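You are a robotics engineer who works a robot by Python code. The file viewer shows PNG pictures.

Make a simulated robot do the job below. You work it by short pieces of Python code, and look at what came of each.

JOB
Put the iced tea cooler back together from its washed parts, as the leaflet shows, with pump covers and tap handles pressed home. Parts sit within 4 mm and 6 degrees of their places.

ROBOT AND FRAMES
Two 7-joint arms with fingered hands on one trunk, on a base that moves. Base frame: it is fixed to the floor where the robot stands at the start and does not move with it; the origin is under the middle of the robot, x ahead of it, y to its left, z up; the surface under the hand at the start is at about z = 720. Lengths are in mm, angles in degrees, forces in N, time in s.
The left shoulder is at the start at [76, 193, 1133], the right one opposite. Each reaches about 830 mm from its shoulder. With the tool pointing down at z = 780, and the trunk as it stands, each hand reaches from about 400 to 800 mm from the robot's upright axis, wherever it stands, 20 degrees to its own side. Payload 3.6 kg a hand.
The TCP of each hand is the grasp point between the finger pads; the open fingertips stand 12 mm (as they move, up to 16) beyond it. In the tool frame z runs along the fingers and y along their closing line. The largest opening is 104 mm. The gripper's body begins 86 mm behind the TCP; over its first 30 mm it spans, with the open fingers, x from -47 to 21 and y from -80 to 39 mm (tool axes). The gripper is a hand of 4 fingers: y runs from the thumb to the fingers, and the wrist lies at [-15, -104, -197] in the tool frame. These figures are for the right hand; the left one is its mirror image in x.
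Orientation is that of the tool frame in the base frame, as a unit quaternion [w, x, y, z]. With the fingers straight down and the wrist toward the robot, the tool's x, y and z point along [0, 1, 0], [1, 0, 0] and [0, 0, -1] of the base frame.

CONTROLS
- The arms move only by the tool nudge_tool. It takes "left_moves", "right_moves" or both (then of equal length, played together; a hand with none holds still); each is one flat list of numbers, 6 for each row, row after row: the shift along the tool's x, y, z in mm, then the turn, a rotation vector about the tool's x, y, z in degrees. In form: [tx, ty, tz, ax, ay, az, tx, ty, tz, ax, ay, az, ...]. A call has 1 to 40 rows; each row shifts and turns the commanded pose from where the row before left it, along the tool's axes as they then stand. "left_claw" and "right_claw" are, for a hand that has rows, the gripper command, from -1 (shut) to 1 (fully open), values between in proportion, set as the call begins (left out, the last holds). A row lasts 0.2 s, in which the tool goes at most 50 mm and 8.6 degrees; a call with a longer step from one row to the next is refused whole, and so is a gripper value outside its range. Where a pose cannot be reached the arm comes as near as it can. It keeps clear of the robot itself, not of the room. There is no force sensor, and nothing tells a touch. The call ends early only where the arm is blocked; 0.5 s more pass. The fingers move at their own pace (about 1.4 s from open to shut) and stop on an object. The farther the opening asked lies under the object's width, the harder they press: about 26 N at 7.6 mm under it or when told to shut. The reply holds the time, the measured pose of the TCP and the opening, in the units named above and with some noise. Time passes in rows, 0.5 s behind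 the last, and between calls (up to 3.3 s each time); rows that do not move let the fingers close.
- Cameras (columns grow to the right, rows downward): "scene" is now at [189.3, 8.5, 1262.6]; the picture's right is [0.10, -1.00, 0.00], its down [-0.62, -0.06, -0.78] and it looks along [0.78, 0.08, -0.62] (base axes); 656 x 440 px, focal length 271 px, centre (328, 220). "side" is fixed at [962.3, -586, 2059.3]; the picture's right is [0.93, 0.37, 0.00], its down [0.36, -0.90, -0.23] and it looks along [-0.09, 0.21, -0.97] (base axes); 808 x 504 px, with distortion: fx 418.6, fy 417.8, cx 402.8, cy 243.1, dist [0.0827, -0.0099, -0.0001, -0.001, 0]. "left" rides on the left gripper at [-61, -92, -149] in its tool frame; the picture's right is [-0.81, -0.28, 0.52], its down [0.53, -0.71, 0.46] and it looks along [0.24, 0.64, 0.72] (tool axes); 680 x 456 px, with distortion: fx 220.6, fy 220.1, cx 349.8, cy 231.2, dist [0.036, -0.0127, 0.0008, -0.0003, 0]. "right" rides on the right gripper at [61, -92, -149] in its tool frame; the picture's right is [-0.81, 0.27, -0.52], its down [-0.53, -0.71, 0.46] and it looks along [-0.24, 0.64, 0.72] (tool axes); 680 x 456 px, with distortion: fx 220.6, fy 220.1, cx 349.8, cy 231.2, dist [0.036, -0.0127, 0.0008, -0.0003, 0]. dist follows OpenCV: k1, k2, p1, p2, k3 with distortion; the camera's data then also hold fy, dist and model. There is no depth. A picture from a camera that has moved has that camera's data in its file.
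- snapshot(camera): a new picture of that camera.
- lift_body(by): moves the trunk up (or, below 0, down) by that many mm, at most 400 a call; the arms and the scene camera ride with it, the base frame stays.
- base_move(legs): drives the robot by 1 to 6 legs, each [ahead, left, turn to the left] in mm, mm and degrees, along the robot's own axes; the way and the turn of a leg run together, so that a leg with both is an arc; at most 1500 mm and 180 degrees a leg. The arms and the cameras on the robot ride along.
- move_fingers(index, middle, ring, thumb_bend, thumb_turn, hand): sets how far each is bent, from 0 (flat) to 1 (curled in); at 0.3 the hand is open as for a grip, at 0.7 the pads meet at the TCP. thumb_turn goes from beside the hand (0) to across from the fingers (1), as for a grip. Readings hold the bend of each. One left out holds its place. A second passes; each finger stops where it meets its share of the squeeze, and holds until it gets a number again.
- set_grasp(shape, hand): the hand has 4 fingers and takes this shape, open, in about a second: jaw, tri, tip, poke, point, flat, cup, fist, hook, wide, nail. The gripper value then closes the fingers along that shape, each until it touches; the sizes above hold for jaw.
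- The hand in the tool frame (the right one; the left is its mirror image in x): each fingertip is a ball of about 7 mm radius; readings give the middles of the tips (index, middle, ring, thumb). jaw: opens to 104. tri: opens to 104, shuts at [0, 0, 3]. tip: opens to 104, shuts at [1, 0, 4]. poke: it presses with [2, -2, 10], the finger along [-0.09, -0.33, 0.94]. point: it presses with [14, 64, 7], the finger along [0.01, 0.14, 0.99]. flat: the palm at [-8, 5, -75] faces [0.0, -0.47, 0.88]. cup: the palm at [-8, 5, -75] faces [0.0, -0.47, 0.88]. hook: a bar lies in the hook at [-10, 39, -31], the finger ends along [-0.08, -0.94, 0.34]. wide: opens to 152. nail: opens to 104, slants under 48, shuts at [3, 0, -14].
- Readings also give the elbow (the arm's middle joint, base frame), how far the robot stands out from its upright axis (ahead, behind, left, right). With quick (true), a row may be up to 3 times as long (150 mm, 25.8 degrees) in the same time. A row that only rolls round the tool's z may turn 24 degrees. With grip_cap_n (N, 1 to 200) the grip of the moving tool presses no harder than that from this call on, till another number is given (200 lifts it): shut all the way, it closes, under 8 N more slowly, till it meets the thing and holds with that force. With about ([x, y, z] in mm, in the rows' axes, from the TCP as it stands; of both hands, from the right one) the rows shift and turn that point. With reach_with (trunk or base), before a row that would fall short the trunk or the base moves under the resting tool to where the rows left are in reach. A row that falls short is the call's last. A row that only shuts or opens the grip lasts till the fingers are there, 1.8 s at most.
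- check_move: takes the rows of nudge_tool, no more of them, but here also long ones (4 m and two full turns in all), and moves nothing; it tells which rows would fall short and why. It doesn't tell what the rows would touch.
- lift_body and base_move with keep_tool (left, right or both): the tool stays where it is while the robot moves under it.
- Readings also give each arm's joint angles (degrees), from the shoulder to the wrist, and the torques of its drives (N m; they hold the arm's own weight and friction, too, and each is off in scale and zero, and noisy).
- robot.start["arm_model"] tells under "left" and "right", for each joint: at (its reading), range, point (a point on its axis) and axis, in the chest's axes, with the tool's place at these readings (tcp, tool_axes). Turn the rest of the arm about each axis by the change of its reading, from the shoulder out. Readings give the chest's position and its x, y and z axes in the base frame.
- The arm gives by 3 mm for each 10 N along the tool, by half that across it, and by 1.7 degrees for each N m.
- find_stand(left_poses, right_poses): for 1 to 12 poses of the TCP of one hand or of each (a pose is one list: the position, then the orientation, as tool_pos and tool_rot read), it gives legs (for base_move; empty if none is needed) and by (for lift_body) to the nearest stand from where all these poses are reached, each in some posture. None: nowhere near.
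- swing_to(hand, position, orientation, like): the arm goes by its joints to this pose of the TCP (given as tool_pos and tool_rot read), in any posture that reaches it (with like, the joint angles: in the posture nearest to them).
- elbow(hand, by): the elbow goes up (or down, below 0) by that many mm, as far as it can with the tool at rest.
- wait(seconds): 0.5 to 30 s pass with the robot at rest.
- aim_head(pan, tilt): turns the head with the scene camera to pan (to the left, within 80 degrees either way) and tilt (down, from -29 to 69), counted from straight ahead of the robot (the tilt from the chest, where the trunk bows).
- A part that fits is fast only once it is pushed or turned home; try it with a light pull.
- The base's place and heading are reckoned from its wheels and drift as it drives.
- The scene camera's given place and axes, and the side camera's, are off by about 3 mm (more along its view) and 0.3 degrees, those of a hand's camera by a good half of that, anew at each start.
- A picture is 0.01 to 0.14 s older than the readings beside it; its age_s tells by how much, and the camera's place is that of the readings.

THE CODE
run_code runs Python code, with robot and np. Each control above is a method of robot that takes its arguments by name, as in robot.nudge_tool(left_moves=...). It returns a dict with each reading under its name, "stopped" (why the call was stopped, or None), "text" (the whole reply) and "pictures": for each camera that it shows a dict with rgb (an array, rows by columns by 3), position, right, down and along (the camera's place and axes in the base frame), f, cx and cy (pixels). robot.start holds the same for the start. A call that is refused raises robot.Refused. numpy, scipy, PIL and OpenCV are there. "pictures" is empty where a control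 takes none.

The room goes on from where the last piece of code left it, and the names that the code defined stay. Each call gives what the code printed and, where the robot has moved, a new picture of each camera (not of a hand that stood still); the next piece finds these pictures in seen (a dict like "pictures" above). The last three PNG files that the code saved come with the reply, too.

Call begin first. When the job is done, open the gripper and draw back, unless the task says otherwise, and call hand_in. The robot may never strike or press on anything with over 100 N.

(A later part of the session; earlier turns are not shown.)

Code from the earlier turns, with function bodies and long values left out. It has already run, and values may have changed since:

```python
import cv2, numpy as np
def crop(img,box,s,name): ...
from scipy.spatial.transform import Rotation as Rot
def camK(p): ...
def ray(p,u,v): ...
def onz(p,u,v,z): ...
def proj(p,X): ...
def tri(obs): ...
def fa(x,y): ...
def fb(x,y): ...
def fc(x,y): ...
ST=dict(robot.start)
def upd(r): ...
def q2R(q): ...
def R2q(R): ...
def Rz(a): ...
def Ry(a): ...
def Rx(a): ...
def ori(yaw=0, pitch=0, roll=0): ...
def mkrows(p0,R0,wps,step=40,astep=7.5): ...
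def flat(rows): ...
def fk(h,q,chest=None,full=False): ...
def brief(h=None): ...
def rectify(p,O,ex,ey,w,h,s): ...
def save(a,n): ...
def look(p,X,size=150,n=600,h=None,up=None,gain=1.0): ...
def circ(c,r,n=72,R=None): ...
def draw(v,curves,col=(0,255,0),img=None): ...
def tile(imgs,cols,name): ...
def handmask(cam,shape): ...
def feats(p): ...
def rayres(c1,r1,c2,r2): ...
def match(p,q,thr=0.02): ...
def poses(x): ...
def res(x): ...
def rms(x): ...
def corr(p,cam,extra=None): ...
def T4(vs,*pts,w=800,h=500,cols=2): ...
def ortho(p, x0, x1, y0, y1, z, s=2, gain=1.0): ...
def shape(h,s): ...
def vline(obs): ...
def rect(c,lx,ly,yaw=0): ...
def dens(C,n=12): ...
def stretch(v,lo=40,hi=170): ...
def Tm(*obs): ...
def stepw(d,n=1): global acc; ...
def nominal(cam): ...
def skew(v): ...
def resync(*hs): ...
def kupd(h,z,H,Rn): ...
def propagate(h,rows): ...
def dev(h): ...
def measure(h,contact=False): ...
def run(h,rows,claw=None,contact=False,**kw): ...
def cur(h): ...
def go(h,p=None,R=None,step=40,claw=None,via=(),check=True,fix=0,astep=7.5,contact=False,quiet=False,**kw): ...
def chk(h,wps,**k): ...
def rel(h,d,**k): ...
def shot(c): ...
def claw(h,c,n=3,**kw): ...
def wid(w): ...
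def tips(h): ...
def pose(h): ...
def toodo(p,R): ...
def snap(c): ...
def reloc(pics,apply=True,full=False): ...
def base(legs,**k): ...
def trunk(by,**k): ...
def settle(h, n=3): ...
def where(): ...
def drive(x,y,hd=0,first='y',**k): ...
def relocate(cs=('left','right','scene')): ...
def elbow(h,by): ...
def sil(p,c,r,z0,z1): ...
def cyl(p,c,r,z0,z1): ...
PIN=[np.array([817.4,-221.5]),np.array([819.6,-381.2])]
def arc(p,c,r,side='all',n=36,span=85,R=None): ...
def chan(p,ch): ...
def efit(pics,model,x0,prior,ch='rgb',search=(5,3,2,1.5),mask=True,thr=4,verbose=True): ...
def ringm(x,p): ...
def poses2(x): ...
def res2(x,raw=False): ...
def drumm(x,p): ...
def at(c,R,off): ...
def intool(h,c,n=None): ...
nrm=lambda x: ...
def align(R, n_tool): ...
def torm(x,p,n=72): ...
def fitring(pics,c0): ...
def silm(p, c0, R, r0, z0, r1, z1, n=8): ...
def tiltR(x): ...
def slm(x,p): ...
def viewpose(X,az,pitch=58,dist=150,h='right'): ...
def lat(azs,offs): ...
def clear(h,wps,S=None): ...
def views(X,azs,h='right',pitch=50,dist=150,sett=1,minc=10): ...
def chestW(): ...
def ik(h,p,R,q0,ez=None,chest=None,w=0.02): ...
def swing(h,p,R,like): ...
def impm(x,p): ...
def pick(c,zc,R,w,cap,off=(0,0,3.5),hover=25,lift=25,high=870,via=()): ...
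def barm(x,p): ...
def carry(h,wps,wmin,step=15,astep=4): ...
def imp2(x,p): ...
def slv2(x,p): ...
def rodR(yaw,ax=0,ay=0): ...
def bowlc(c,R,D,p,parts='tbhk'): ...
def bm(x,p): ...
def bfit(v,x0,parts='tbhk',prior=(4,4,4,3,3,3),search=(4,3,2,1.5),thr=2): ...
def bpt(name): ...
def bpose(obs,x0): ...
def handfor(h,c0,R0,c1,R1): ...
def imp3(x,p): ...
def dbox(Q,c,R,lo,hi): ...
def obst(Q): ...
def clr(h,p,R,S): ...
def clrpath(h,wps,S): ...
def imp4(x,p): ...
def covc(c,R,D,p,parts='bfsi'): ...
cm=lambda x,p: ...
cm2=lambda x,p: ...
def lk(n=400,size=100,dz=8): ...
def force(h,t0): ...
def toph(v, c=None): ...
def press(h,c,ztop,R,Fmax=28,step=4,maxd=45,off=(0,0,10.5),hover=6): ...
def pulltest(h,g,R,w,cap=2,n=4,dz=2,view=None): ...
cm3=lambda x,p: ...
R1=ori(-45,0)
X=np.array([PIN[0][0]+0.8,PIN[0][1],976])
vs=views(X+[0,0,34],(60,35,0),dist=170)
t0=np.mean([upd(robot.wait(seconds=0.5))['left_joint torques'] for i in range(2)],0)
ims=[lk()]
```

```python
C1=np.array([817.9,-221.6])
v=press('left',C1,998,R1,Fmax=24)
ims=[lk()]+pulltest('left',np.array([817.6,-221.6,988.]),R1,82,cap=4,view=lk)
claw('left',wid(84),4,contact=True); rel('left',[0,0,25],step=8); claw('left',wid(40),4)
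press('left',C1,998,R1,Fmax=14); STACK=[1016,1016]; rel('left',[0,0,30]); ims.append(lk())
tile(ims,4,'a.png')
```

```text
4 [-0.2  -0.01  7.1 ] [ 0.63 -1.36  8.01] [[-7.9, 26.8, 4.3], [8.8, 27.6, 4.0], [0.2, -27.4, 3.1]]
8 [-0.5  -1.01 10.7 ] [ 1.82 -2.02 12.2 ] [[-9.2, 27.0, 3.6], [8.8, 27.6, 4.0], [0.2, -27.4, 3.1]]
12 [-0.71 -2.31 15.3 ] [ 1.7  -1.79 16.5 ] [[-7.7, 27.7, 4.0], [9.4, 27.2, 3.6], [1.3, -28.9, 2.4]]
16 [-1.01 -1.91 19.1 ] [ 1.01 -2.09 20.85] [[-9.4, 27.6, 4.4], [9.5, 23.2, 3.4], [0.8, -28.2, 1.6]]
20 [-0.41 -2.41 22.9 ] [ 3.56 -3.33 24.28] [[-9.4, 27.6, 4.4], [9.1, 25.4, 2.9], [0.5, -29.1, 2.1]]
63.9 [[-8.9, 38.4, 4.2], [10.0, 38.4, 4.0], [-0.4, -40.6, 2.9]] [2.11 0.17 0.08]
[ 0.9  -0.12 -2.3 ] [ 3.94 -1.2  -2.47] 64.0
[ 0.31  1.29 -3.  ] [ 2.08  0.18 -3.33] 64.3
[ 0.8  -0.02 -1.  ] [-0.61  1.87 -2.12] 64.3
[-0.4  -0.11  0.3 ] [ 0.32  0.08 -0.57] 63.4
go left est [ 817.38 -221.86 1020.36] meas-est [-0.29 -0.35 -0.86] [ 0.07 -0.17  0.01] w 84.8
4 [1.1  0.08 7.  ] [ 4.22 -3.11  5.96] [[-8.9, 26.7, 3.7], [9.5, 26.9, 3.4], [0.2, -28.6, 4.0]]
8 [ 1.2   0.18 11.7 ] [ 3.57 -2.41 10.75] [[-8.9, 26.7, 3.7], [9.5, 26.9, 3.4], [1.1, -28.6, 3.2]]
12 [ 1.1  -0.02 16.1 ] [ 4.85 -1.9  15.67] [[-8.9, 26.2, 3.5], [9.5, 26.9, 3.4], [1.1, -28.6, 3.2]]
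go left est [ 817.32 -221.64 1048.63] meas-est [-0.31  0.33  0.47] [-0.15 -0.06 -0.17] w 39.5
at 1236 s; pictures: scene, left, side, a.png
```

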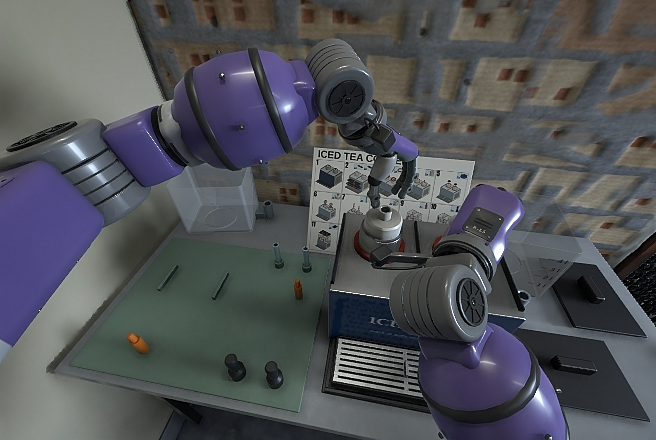

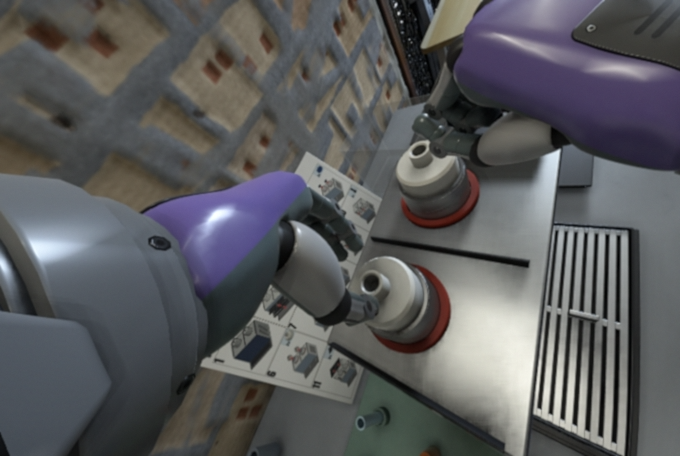

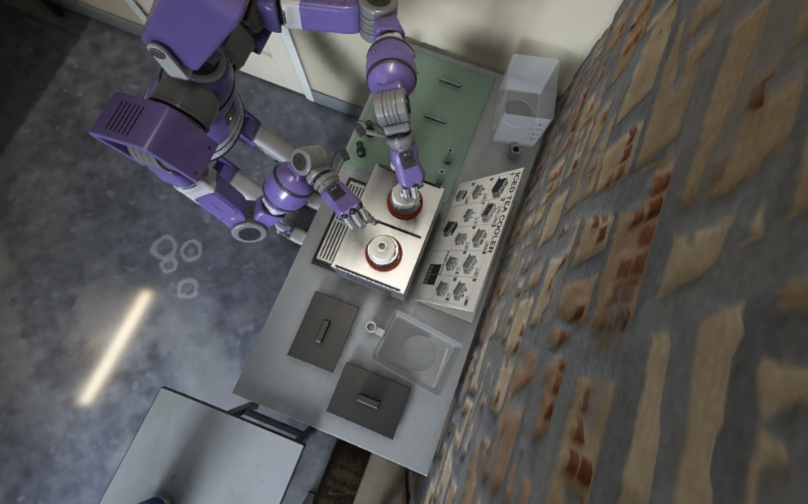

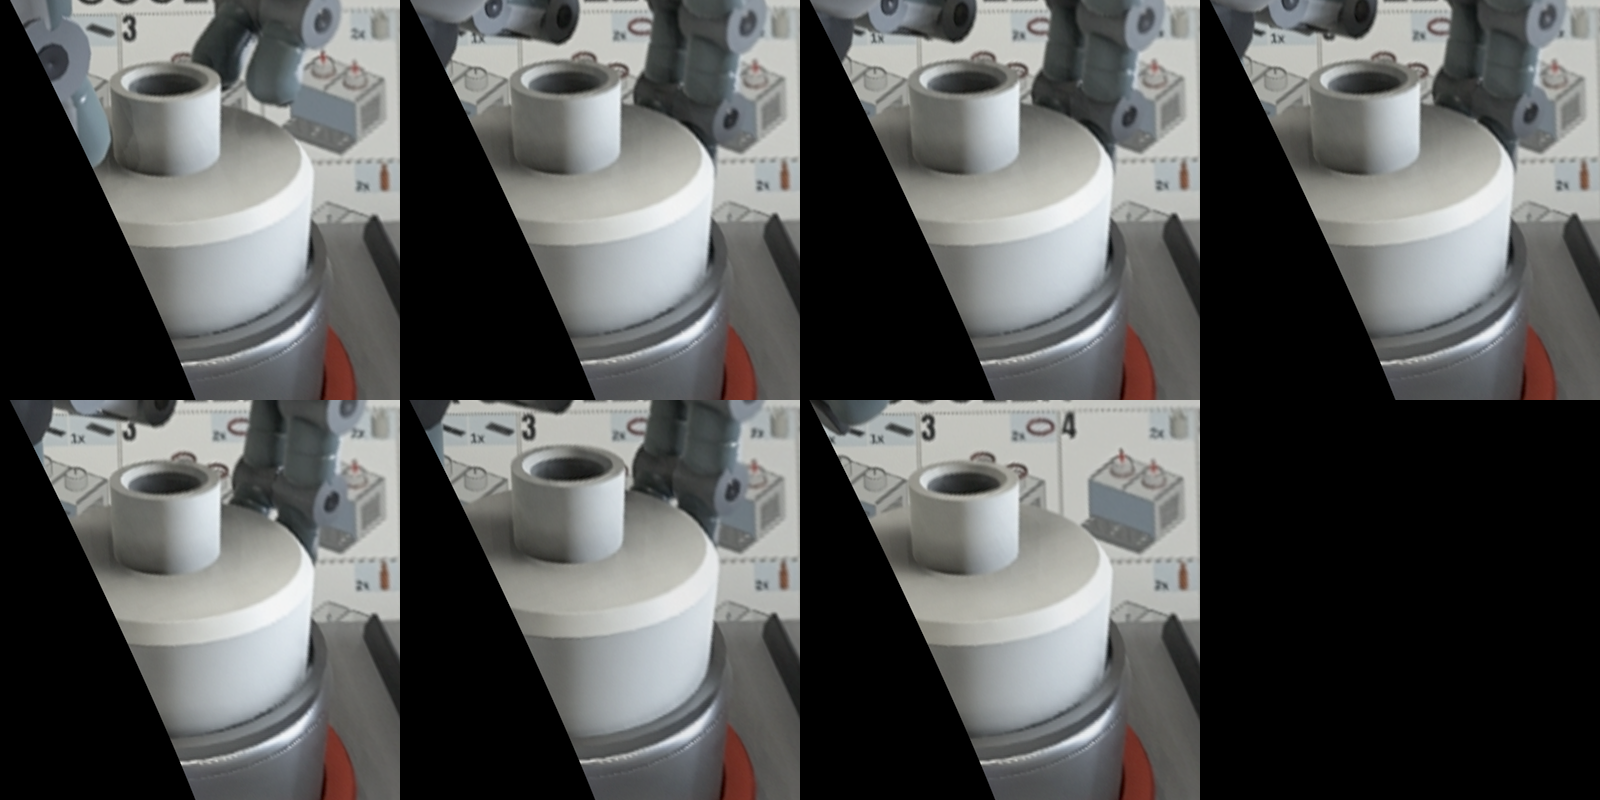

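```python
def tq(h,n=3): return np.mean([upd(robot.wait(seconds=0.5))[h+'_joint torques'] for i in range(n)],0)
def forceq(h,t0,t):
    q=np.array(ST[h+'_joint angles']); P_,T_,pts,axs=fk(h,q,chestW(),True)
    J=np.cross(axs,(P_-pts)/1000.); W=np.array([1,1,1,1,3,3,3.]); return -np.linalg.lstsq(J*W[:,None],(t-t0)*W,rcond=None)[0]
def vshift(a,b,box):
    y0,y1,x0,x1=box; A=cv2.cvtColor(a,cv2.COLOR_RGB2GRAY).astype(np.float32); B=cv2.cvtColor(b,cv2.COLOR_RGB2GRAY).astype(np.float32)
    r=cv2.matchTemplate(B[max(y0-45,0):y1+20,x0-15:x1+15],A[y0:y1,x0:x1],cv2.TM_CCOEFF_NORMED); r=cv2.resize(r,None,fx=5,fy=5,interpolation=cv2.INTER_CUBIC); j,i=np.unravel_index(r.argmax(),r.shape)
    return np.array([(i-2)/5-15,(j-2)/5-(y0-max(y0-45,0))])
def pull2(g,cap=8,n=8,box=(70,175,120,215)):
    h='left'; claw(h,wid(82),4); go(h,g-[0,0,2],R1,step=7,contact=True,quiet=True); rel(h,[0,0,2],step=1,contact=True,quiet=True)
    t0=tq(h); claw(h,-1,8,grip_cap_n=cap,contact=True)
    for i in range(3):
        F=forceq(h,t0,tq(h,2)); print('F',F)
        if np.linalg.norm(F[:2])<1: break
        rel(h,np.r_[np.clip(F[:2]/5,-0.8,0.8),0],contact=True,quiet=True,check=False)
    a=lk()['rgb']; ims=[a]
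    for i in range(n):
        rel(h,[0,0,1],step=1,contact=True,check=False,quiet=True); F=forceq(h,t0,tq(h,2)); b=lk()['rgb']; ims.append(b); s=vshift(a,b,box)/4.2
        print(i+1,'dev',dev(h)[0],'F',F,'cover moved',s)
        if s[1]<-2.5: break
    return ims
ims=pull2(np.array([817.6,-221.6,988.]))
claw('left',wid(82),4,contact=True); print('dropped',vshift(ims[0],lk()['rgb'],(70,175,120,215))/4.2)
ims2=pull2(np.array([817.6,-221.6,988.]))
claw('left',wid(82),4,contact=True); print('dropped',vshift(ims[0],lk()['rgb'],(70,175,120,215))/4.2)
tile([ims[0],ims[-1],ims2[0],ims2[-1]],4,'a.png')
```

```text
F [ 2.77 -2.1  -0.74]
F [ 1.31 -1.22 -0.88]
F [ 0.99 -0.62  0.25]
1 dev [ 0.29  1.07 -0.  ] F [-1.57  0.79 -2.64] cover moved [-0.05  0.1 ]
2 dev [ 0.39  1.47 -0.9 ] F [-0.99 -1.28 -3.64] cover moved [-0.19 -0.1 ]
3 dev [0.38 0.17 2.3 ] F [-0.96  0.27 -2.2 ] cover moved [-0.38 -5.1 ]
dropped [-0.33  0.1 ]
F [ 1.36 -0.96 -0.18]
F [ 0.81 -1.07 -0.21]
F [ 0.57 -0.57  0.37]
1 dev [-0.64 -0.4   0.1 ] F [-0.09 -0.2   0.01] cover moved [ 0.19 -0.62]
2 dev [ 1.17  1.49 -0.  ] F [-0.02 -0.33 -0.17] cover moved [ 1.05 -2.05]
3 dev [ 1.17  1.49 -1.  ] F [ 0.15 -0.17 -0.14] cover moved [ 1.05 -2.05]
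4 dev [-0.64 -1.    0.3 ] F [-0.01  0.29  0.05] cover moved [ 1.29 -3.67]
dropped [0.14 0.52]
at 1274 s; pictures: scene, left, side, a.png
```

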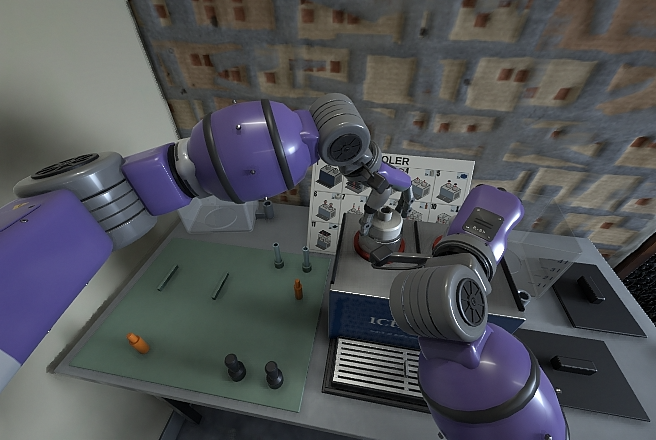

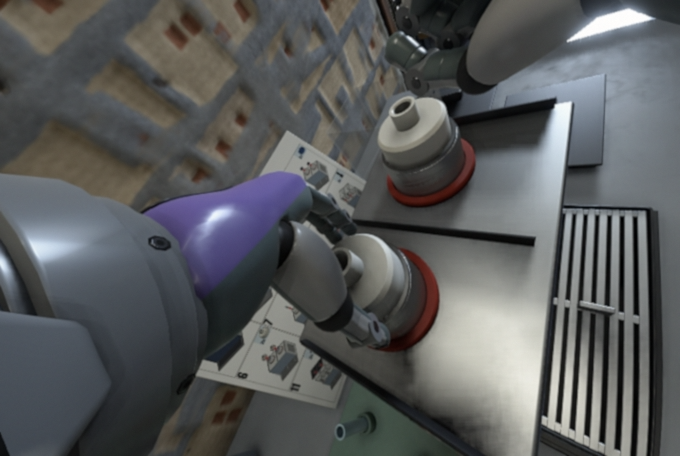

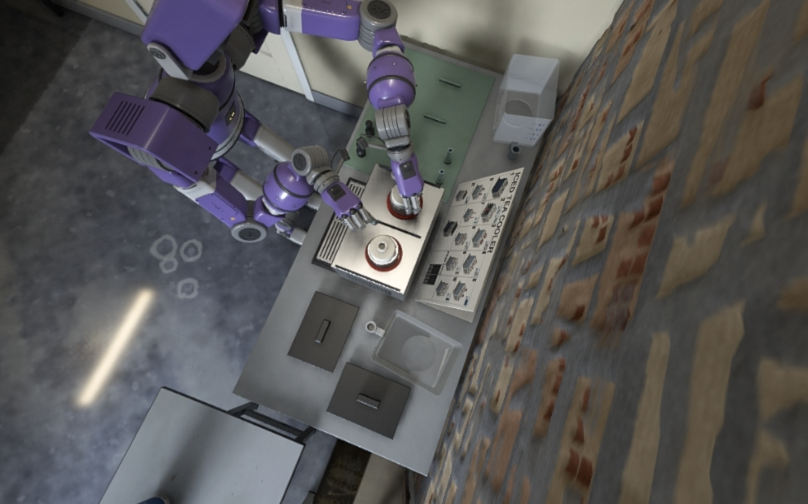

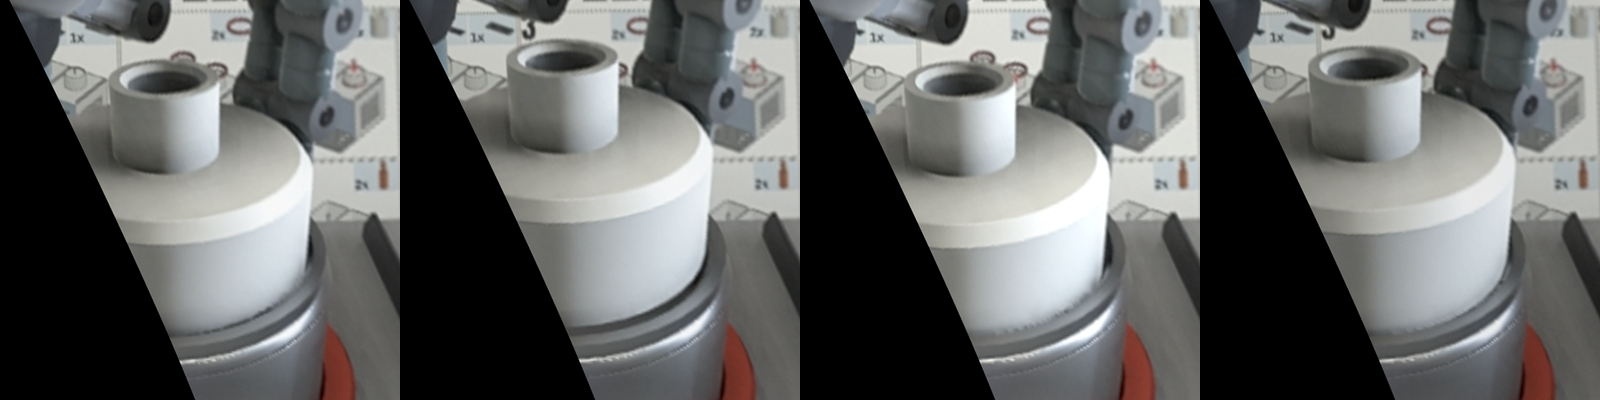

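```python
rel('left',[0,0,28],step=8); claw('left',wid(40),4)
press('left',C1,998,R1,Fmax=22)
ims=pulltest('left',np.array([817.9,-221.9,988.]),R1,82,cap=1.6,n=3,view=lk); print([vshift(ims[0]['rgb'],i['rgb'],(70,175,120,215))/4.2 for i in ims[1:]])
claw('left',wid(84),4,contact=True); rel('left',[0,0,26],step=8); claw('left',wid(40),4)
press('left',C1,998,R1,Fmax=14); rel('left',[0,0,40]); ims.append(lk())
tile(ims,5,'a.png')
```

```text
go left est [ 818.15 -221.35 1020.04] meas-est [0.16 0.83 0.05] [-0.05 -0.12 -0.07] w 83.7
4 [ 0.9  -0.52  6.2 ] [ 4.52 -1.57  8.07] [[-9.4, 26.8, 4.6], [9.3, 27.5, 3.5], [0.7, -28.0, 3.1]]
8 [ 0.9  -0.52 10.2 ] [ 4.36 -1.75 12.64] [[-9.4, 26.8, 4.6], [9.3, 27.5, 3.5], [0.7, -28.0, 3.1]]
12 [ 1.2  -0.52 14.6 ] [ 7.48 -3.   15.94] [[-8.7, 26.1, 4.4], [9.4, 26.2, 4.3], [0.1, -28.1, 2.9]]
16 [ 0.6  -0.02 18.2 ] [ 7.81 -2.22 18.69] [[-9.2, 25.8, 3.7], [7.8, 28.9, 3.7], [0.1, -28.1, 2.9]]
20 [-0.11 -1.61 23.7 ] [ 6.35 -2.98 22.85] [[-8.0, 26.2, 4.5], [8.3, 23.5, 3.1], [1.8, -28.3, 1.9]]
64.5 [[-9.1, 39.7, 3.7], [8.9, 39.7, 4.1], [0.3, -40.7, 2.5]] [-0.35  0.84  0.34]
[-0.29  1.19 -0.7 ] [-0.19  0.22 -1.8 ] 64.4
[-0.09  1.39  0.1 ] [-1.59  1.08 -0.08] 64.7
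[-0.2   0.79 -0.9 ] [-1.06  1.62 -1.12] 64.6
[array([-0.1,  0.1]), array([ 0.1 , -0.05]), array([ 0.1, -0.1])]
go left est [ 818.38 -221.95 1019.8 ] meas-est [ 0.72 -0.07 -0.3 ] [ 0.18  0.27 -0.07] w 83.1
4 [-0.7  -0.91  6.4 ] [-0.39  0.5   8.92] [[-8.3, 27.2, 4.1], [8.7, 26.5, 4.1], [0.3, -28.9, 2.7]]
8 [-0.4  -0.61 11.3 ] [ 0.31 -0.28 13.11] [[-7.9, 26.1, 3.8], [7.6, 26.6, 3.5], [0.3, -28.9, 2.7]]
12 [-0.6  -1.01 15.1 ] [ 2.61 -2.4  17.1 ] [[-9.4, 26.8, 4.2], [8.7, 27.8, 3.8], [0.5, -28.9, 3.0]]
go left est [ 817.32 -221.48 1058.27] meas-est [-1.22  0.27 -0.47] [-0.07 -0.02  0.18] w 41.1
at 1308 s; pictures: scene, left, side, a.png
```

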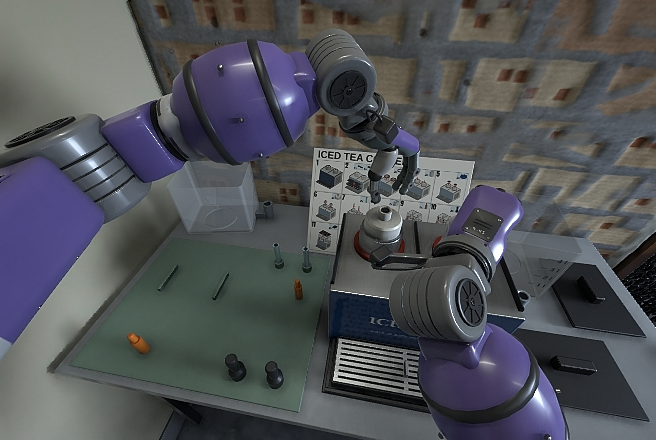

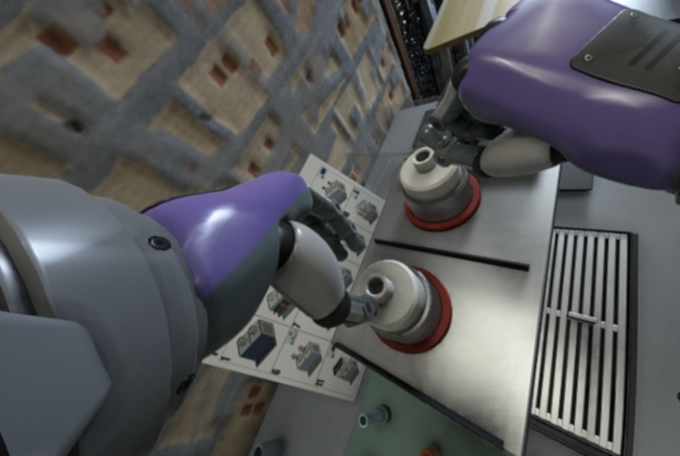

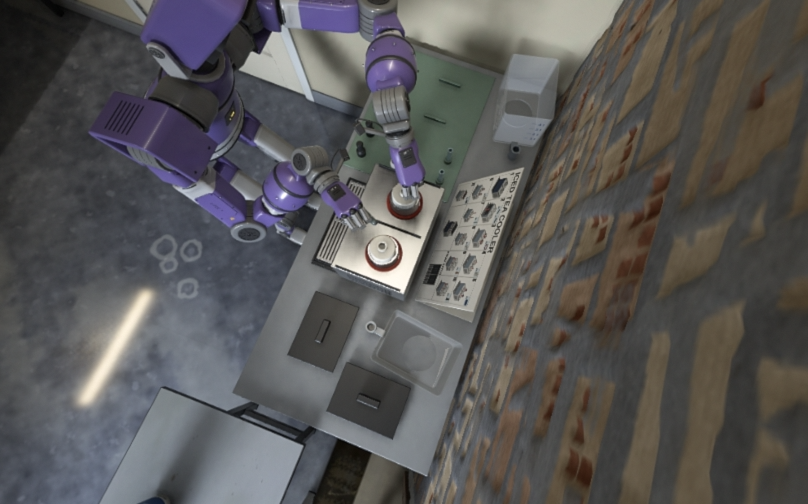

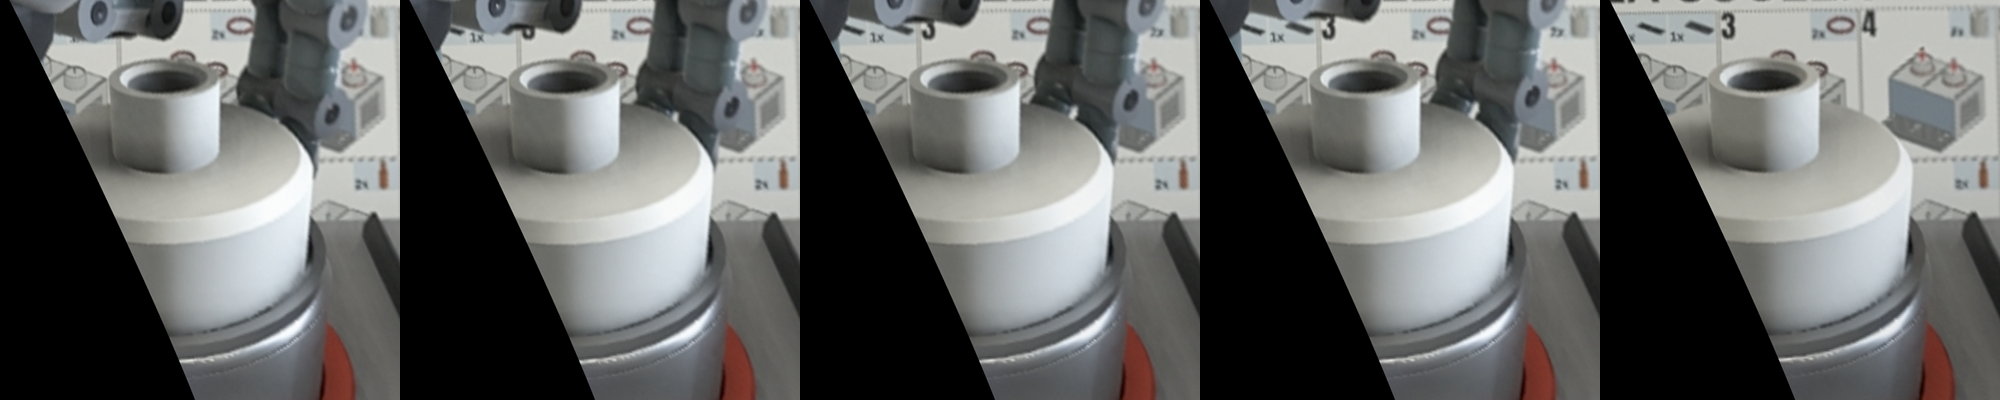

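```python
go('right',[760,-640,1110],ori(-10,40),via=[(cur('right')[0]+[-20,-30,60],cur('right')[1])])
go('left',[830,60,1000],ori(-30,5),via=[(np.array([815,-20,1058.]),R1)])
Tv=[]
for p,R in (([850,90,870],ori(-30,12)),([870,90,860],ori(20,25)),([820,70,870],ori(-55,20))):
    go('left',p,R,step=30,astep=6); settle('left',2); Tv.append(shot('left'))
XT=np.array([876,-6,770.])
tile([look(v,XT,180,530,gain=1.3) for v in Tv],3,'a.png')
```

```text
right hand would fall short: row 2, 3, 4 (row 2: joint 4 at its end (1 is at the shoulder); short by 30.0 mm and 3.0 degrees; another posture of the arm reaches the last pose; with reach_with the robot looks for a place from which the rows are in reach)
right fingertips at the last pose, as now bent (base frame): [[722.0, -624.0, 1152.0], [720.0, -639.0, 1150.0], [711.0, -654.0, 1153.0], [767.0, -618.0, 1137.0]]
Traceback (most recent call last):
  File "code152", line 1, in <module>
    go('right',[760,-640,1110],ori(-10,40),via=[(cur('right')[0]+[-20,-30,60],cur('right')[1])])
    ~~^^^^^^^^^^^^^^^^^^^^^^^^^^^^^^^^^^^^^^^^^^^^^^^^^^^^^^^^^^^^^^^^^^^^^^^^^^^^^^^^^^^^^^^^^^
  File "code27", line 48, in go
    print(t); raise RuntimeError('short')
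              ^^^^^^^^^^^^^^^^^^^^^^^^^^^
RuntimeError: short
at 1308 s; pictures: scene, side
```

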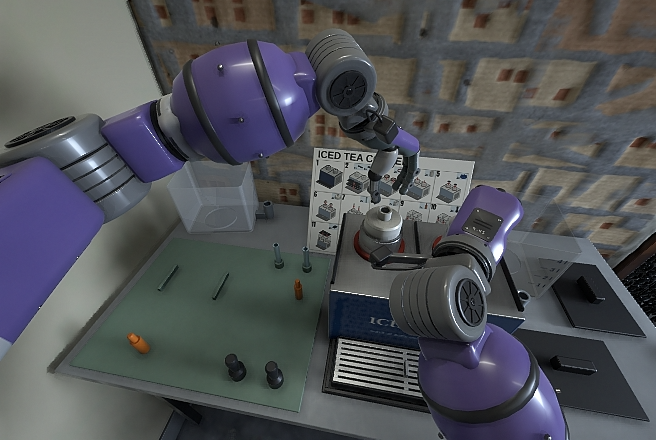

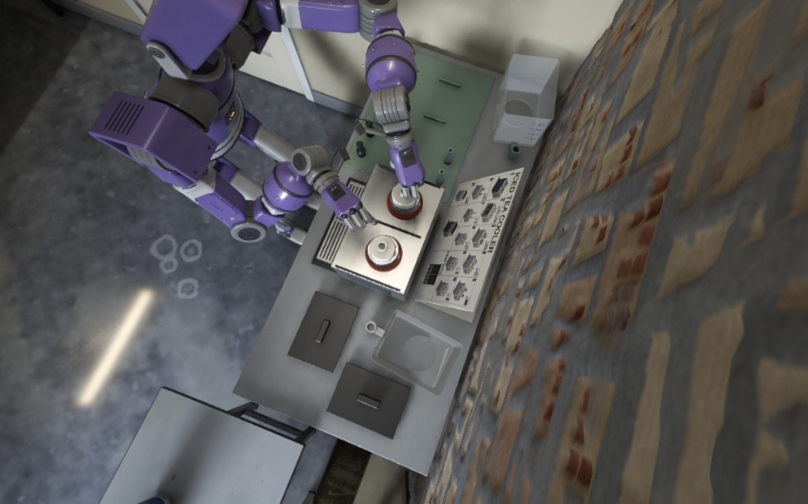

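```python
wps=[(np.array([830,-400,1090.]),ori(-10,50)),(np.array([820,-620,1100.]),ori(-10,40))]
print(cur('right')[0],clear('right',wps))
go('right',*wps[1],via=wps[:1])
go('left',[830,60,1000],ori(-30,5),via=[(np.array([815,-20,1058.]),R1)])
Tv=[]
for p,R in (([850,90,870],ori(-30,12)),([870,90,860],ori(20,25)),([820,70,870],ori(-55,20))):
    go('left',p,R,step=30,astep=6); settle('left',2); Tv.append(shot('left'))
XT=np.array([876,-6,770.])
tile([look(v,XT,180,530,gain=1.3) for v in Tv],3,'a.png')
```

```text
[ 778.65 -362.76 1052.53] 60.6240633224743
go right est [ 822.09 -619.7  1100.85] meas-est [1.13 0.15 0.45] [-0.16  0.12  0.02] w 96.4
go left est [ 829.7    61.21 1001.25] meas-est [-0.16  0.63  0.55] [ 0.1  -0.1  -0.03] w 41.1
go left est [848.99  89.15 869.03] meas-est [-0.62 -0.5  -0.64] [-0.1   0.11 -0.04] w 41.1
go left est [870.21  90.13 860.38] meas-est [0.17 0.12 0.32] [-0.16 -0.26  0.14] w 41.1
go left est [820.23  70.11 870.43] meas-est [0.15 0.07 0.27] [ 0.17  0.08 -0.1 ] w 41.1
at 1326 s; pictures: scene, right, left, side, a.png
```

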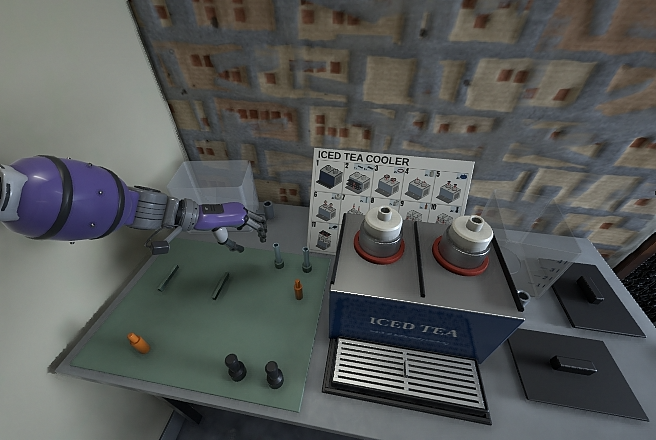

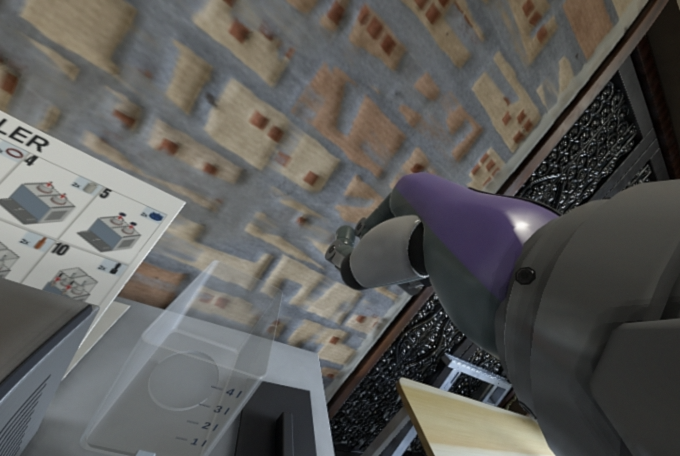

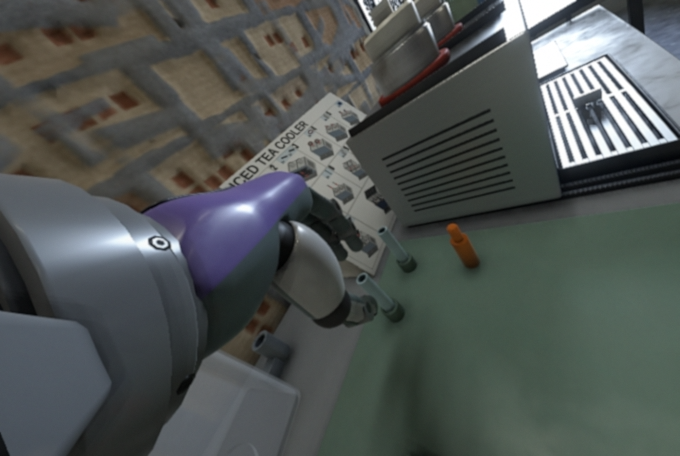

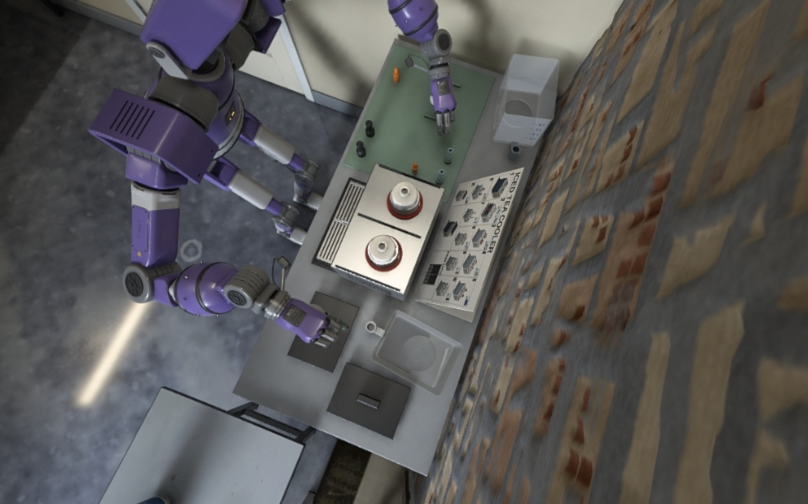

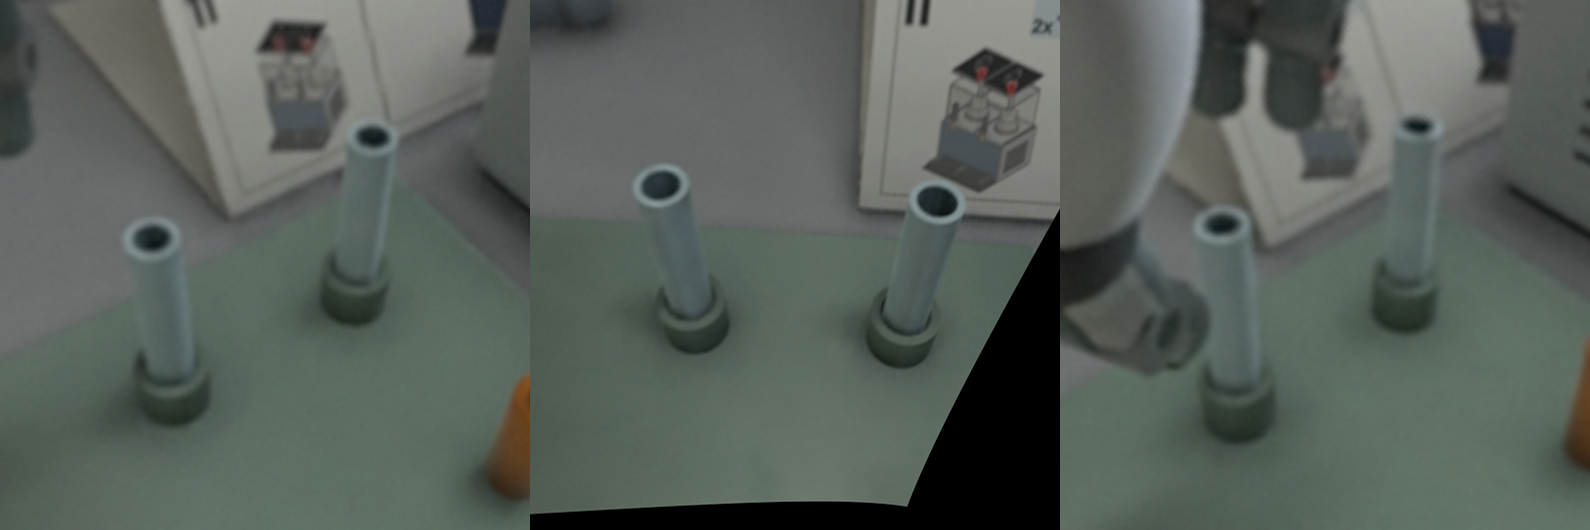

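```python
L=[look(v,XT,180,530) for v in Tv]
T1,e1=tri([(L[0],152,237),(L[1],661-530,185),(L[2],1222-1060,223)]); T2,e2=tri([(L[0],372,135),(L[1],937-530,201),(L[2],1418-1060,125)]); print(T1,e1,T2,e2)
def tubm(x,p):
    c=np.array(x[:3]); R=tiltR(x); ro,ri=x[3:5]
    return [arc(p,c,ri,'all',n=10,R=R),arc(p,c,ro,'far',n=12,R=R)]+silm(p,c,R,ro,-55,ro,-3,n=14)
xt=[efit(Tv,tubm,list(T)+[7.7,5,0,0],[2,2,2,1,1,1,1],search=(2,1.5),thr=2) for T in (T1,T2)]
tile([draw(look(v,XT,180,530,gain=1.3),tubm(xt[0],v)+tubm(xt[1],v)) for v in Tv],3,'a.png')
```

```text
[875.38  33.43 808.35] [0.3, 0.1, 0.4] [876.21 -46.96 808.64] [0.1, 0.2, 0.3]
fit [874.98  33.56 808.54   7.88   5.47  -0.07   0.66] n [44, 49, 51] med [0.36, 0.38, 0.21]
fit [876.07 -46.94 808.46   8.05   5.72   0.41   0.71] n [44, 54, 50] med [0.42, 0.19, 0.53]
at 1326 s; pictures: a.png
```

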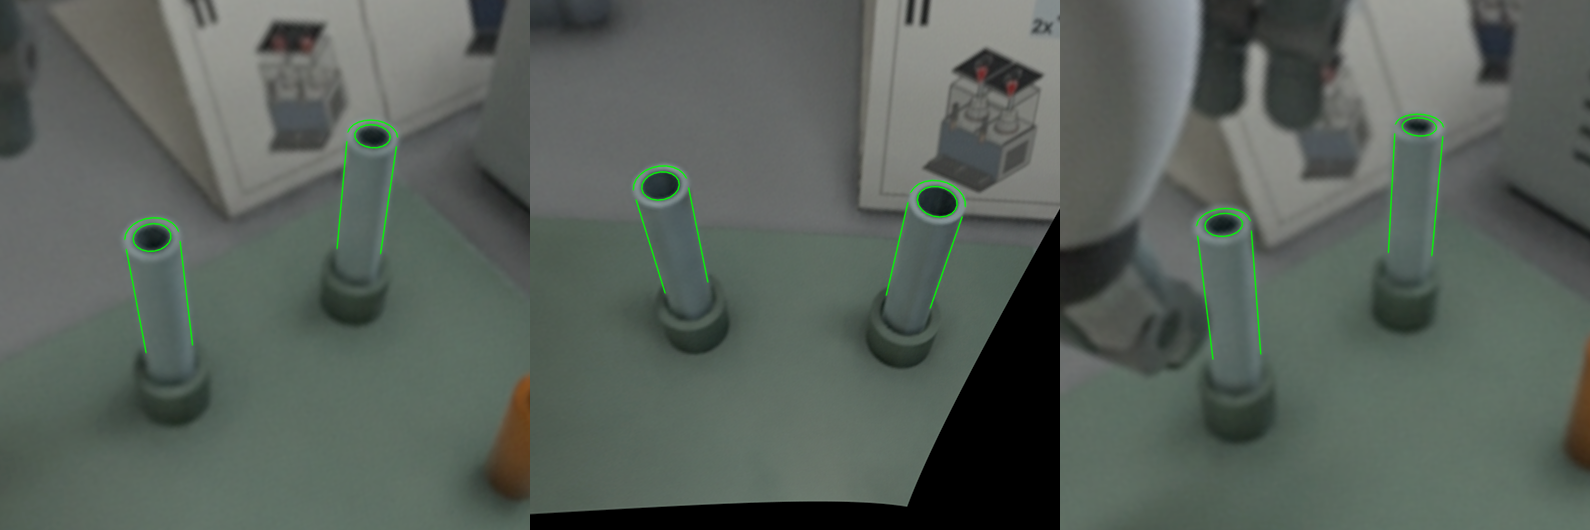

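```python
R1=ori(-45,0)
r4=pick([875.1,33.5],794,R1,36,6,high=860,hover=32,lift=35,off=(0,0,3.5))
v,sc=r4[2],r4[3]; XT=np.array([875,33,800.])
tile([look(r4[0],XT-[0,0,30],130,400,gain=1.3),look(r4[1],XT-[0,0,30],130,400,gain=1.3)]+[look(q,XT,130,400,gain=1.3) for q in (v,sc)],4,'a.png')
```

```text
[[-9.3, 24.5, 3.9], [9.0, 24.9, 4.6], [25.4, -6.9, -54.8], [-0.3, -26.3, 3.2]] [580.0, 167.7, 1197.1]
go left est [875.1  33.5 797.5] meas-est [-1.19 -0.07  0.5 ] [-0.04  0.11 -0.09] w 38.2
6.4 [[-8.8, 6.6, 4.0], [7.4, 9.1, 4.2], [25.3, -6.3, -62.2], [0.0, -16.5, 2.2]] (array([-0.99,  0.02,  1.  ]), array([0.  , 0.  , 0.01]))
go left est [874.97  33.57 832.47] meas-est [-0.27  0.15 -0.07] [-0.   -0.   -0.08] w 6.1
6.1 [[-8.8, 6.6, 4.0], [7.4, 9.1, 4.2], [25.3, -6.3, -62.2], [0.0, -16.5, 2.2]]
at 1336 s; pictures: scene, left, side, a.png
```

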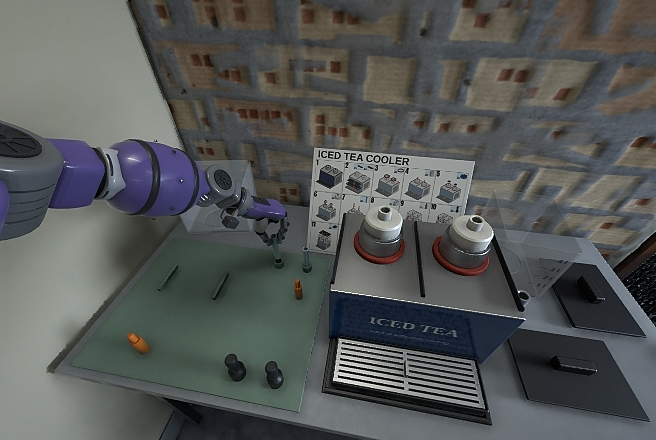

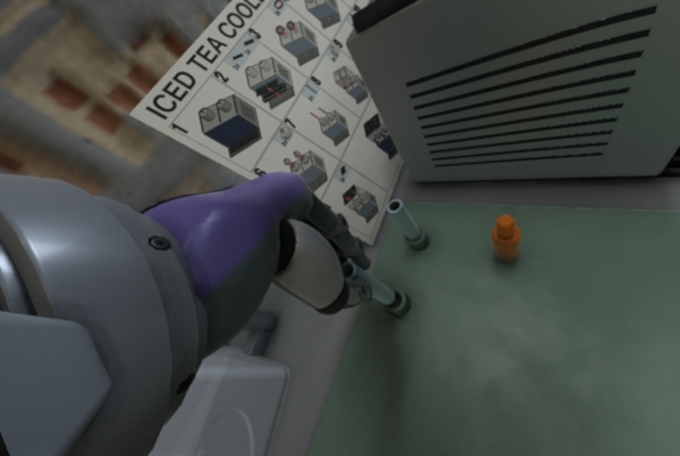

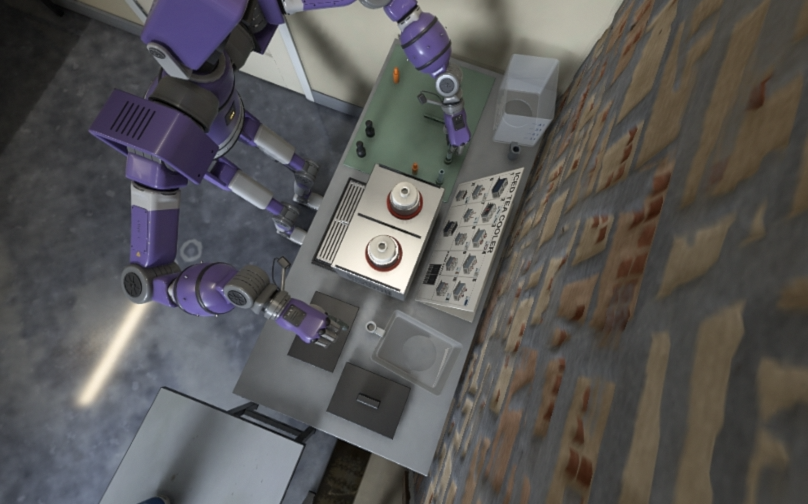

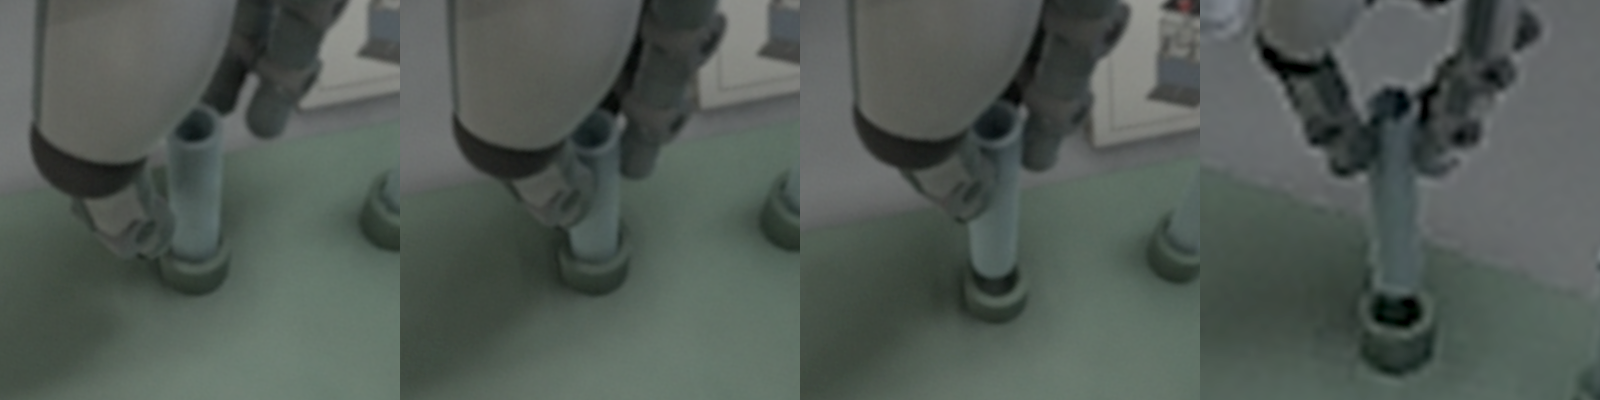

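```python
cT=np.array([0,-2,72.]); tgt=at([817.9,-221.6,1024],R1,cT)
carry('left',[(np.array([865,30,960.]),R1),(np.array([840,0,1115.]),R1),(tgt+[0,0,18],R1),(tgt,R1)],3,step=22)
X=np.array([818.2,-221.5,1025])
p,R=viewpose(X+[0,0,5],35,50,170); print(p, clear('right',[(p+[0,-50,30],R),(p,R)]))
go('right',p+[0,-50,30],R)
vs=views(X+[0,0,5],(35,0,65),dist=170)
tile([look(v,X+[0,0,30],130,530,gain=1.3) for v in vs],3,'a.png'); print(cur('left')[0],ST['left_fingertips'])
```

```text
[865.21  30.7  959.67] 6.0 [[-8.8, 6.6, 4.0], [8.7, 8.7, 3.9], [0.0, -16.5, 2.2]]
[ 838.39   -0.18 1115.25] 6.7 [[-8.8, 6.6, 4.0], [8.7, 8.7, 3.9], [0.9, -15.4, 3.4]]
[ 821.08 -223.27 1113.99] 8.2 [[-7.5, 5.4, 4.2], [8.7, 8.7, 3.9], [0.9, -15.4, 3.4]]
[ 819.33 -223.46 1096.73] 7.9 [[-7.5, 5.4, 4.2], [9.2, 8.0, 3.8], [0.9, -15.4, 3.4]]
[ 867.9  -359.58 1072.16] 47.05579659618881
go right est [ 867.72 -408.98 1101.41] meas-est [-0.1   0.33 -0.31] [-0.09 -0.01 -0.03] w 96.4
clear 47; clear 47; clear 50; [79.9, 49.2, -57.0, 95.6, 44.1, -11.3, 24.4] [516.5, -609.9, 1094.1]
[ 819.33 -223.46 1096.73] [[-8.5, 7.9, 3.2], [9.0, 7.9, 4.2], [24.5, -4.4, -63.1], [0.5, -15.4, 2.8]]
at 1354 s; pictures: scene, right, left, side, a.png
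```

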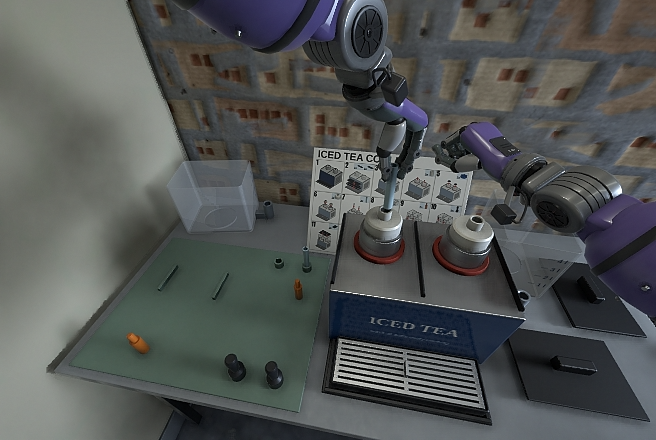

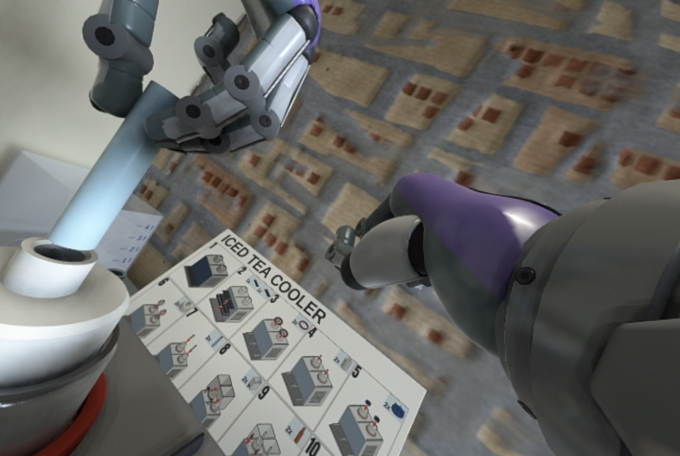

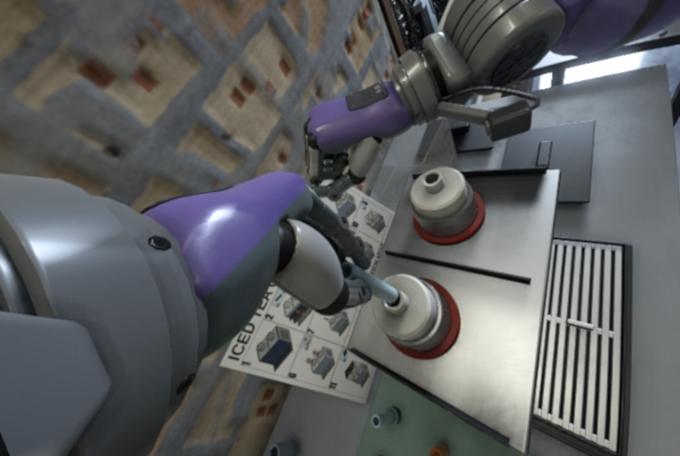

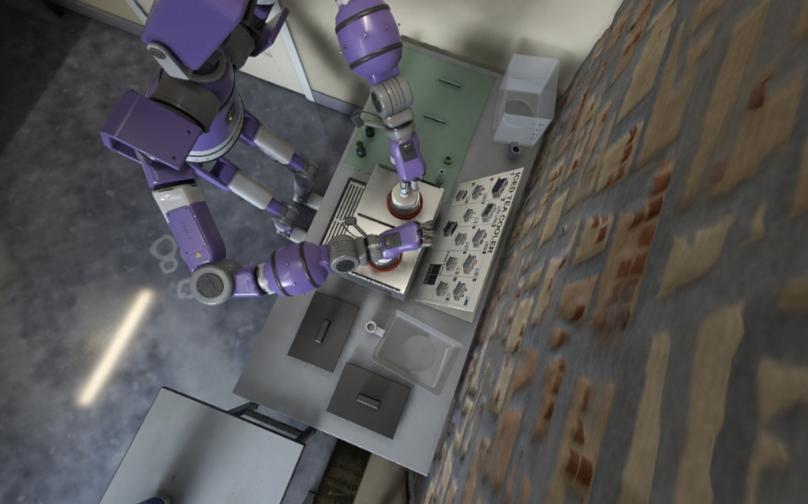

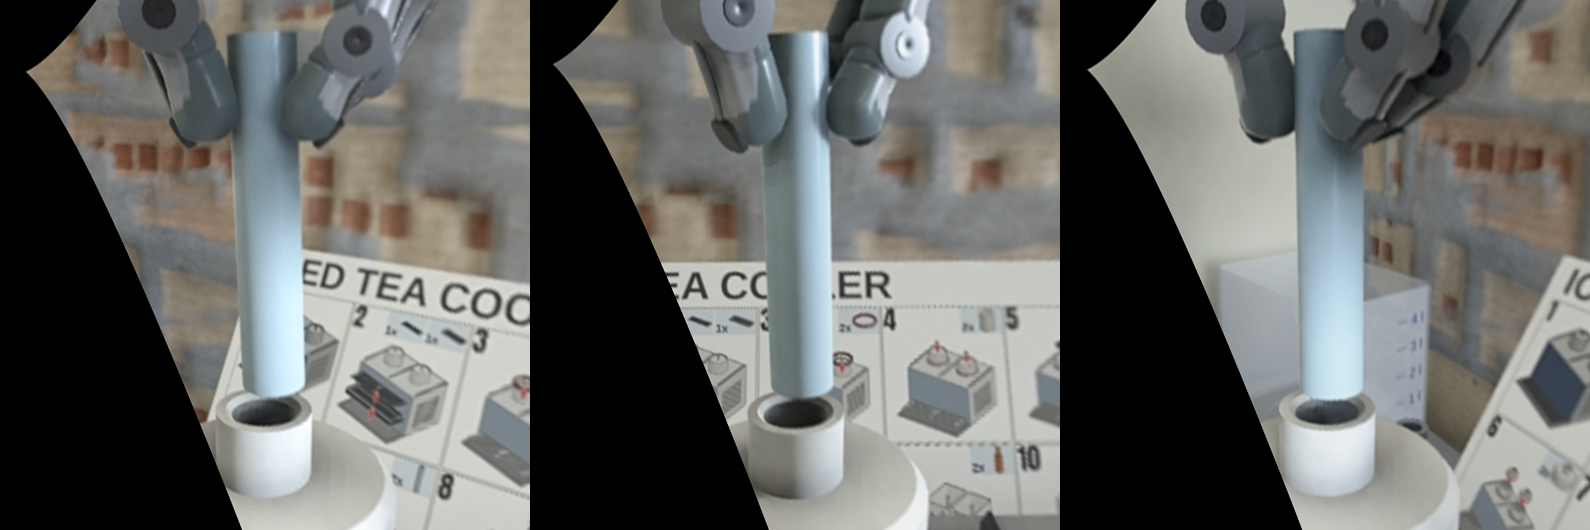

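```python
def tiltfix(h,dxy_deg,d=(0,0,0),**k):
    # swing the lower end of a hanging thing toward dxy by that many degrees, about the TCP
    p,R=cur(h); Rn=Rot.from_rotvec(np.radians([dxy_deg[1],-dxy_deg[0],0])).as_matrix()@R
    return go(h,p+np.array(d,float),Rn,**k)
tiltfix('left',-lat((35,0,65),(1.8,1.2,0.6)),d=(0,0,-6),step=3)
vs=views(X+[0,0,5],(65,0),dist=170)
tile([look(v,X+[0,0,30],130,530,gain=1.3) for v in vs]+[look(vs[-1],X-[0,0,8],50,530,gain=1.3)],3,'a.png'); print(cur('left')[0],ST['left_fingertips'])
```

```text
go left est [ 819.43 -223.38 1090.8 ] meas-est [0.16 0.36 0.1 ] [-0.23 -0.24 -0.02] w 7.6
clear 61; clear 51; [45.5, 12.4, -37.2, 130.9, -54.3, -91.5, 43.9] [457.1, -439.3, 928.5]
[ 819.43 -223.38 1090.8 ] [[-8.5, 7.9, 3.2], [9.0, 7.9, 4.2], [24.5, -4.4, -63.1], [0.5, -15.4, 2.8]]
at 1360 s; pictures: scene, right, left, side, a.png
```

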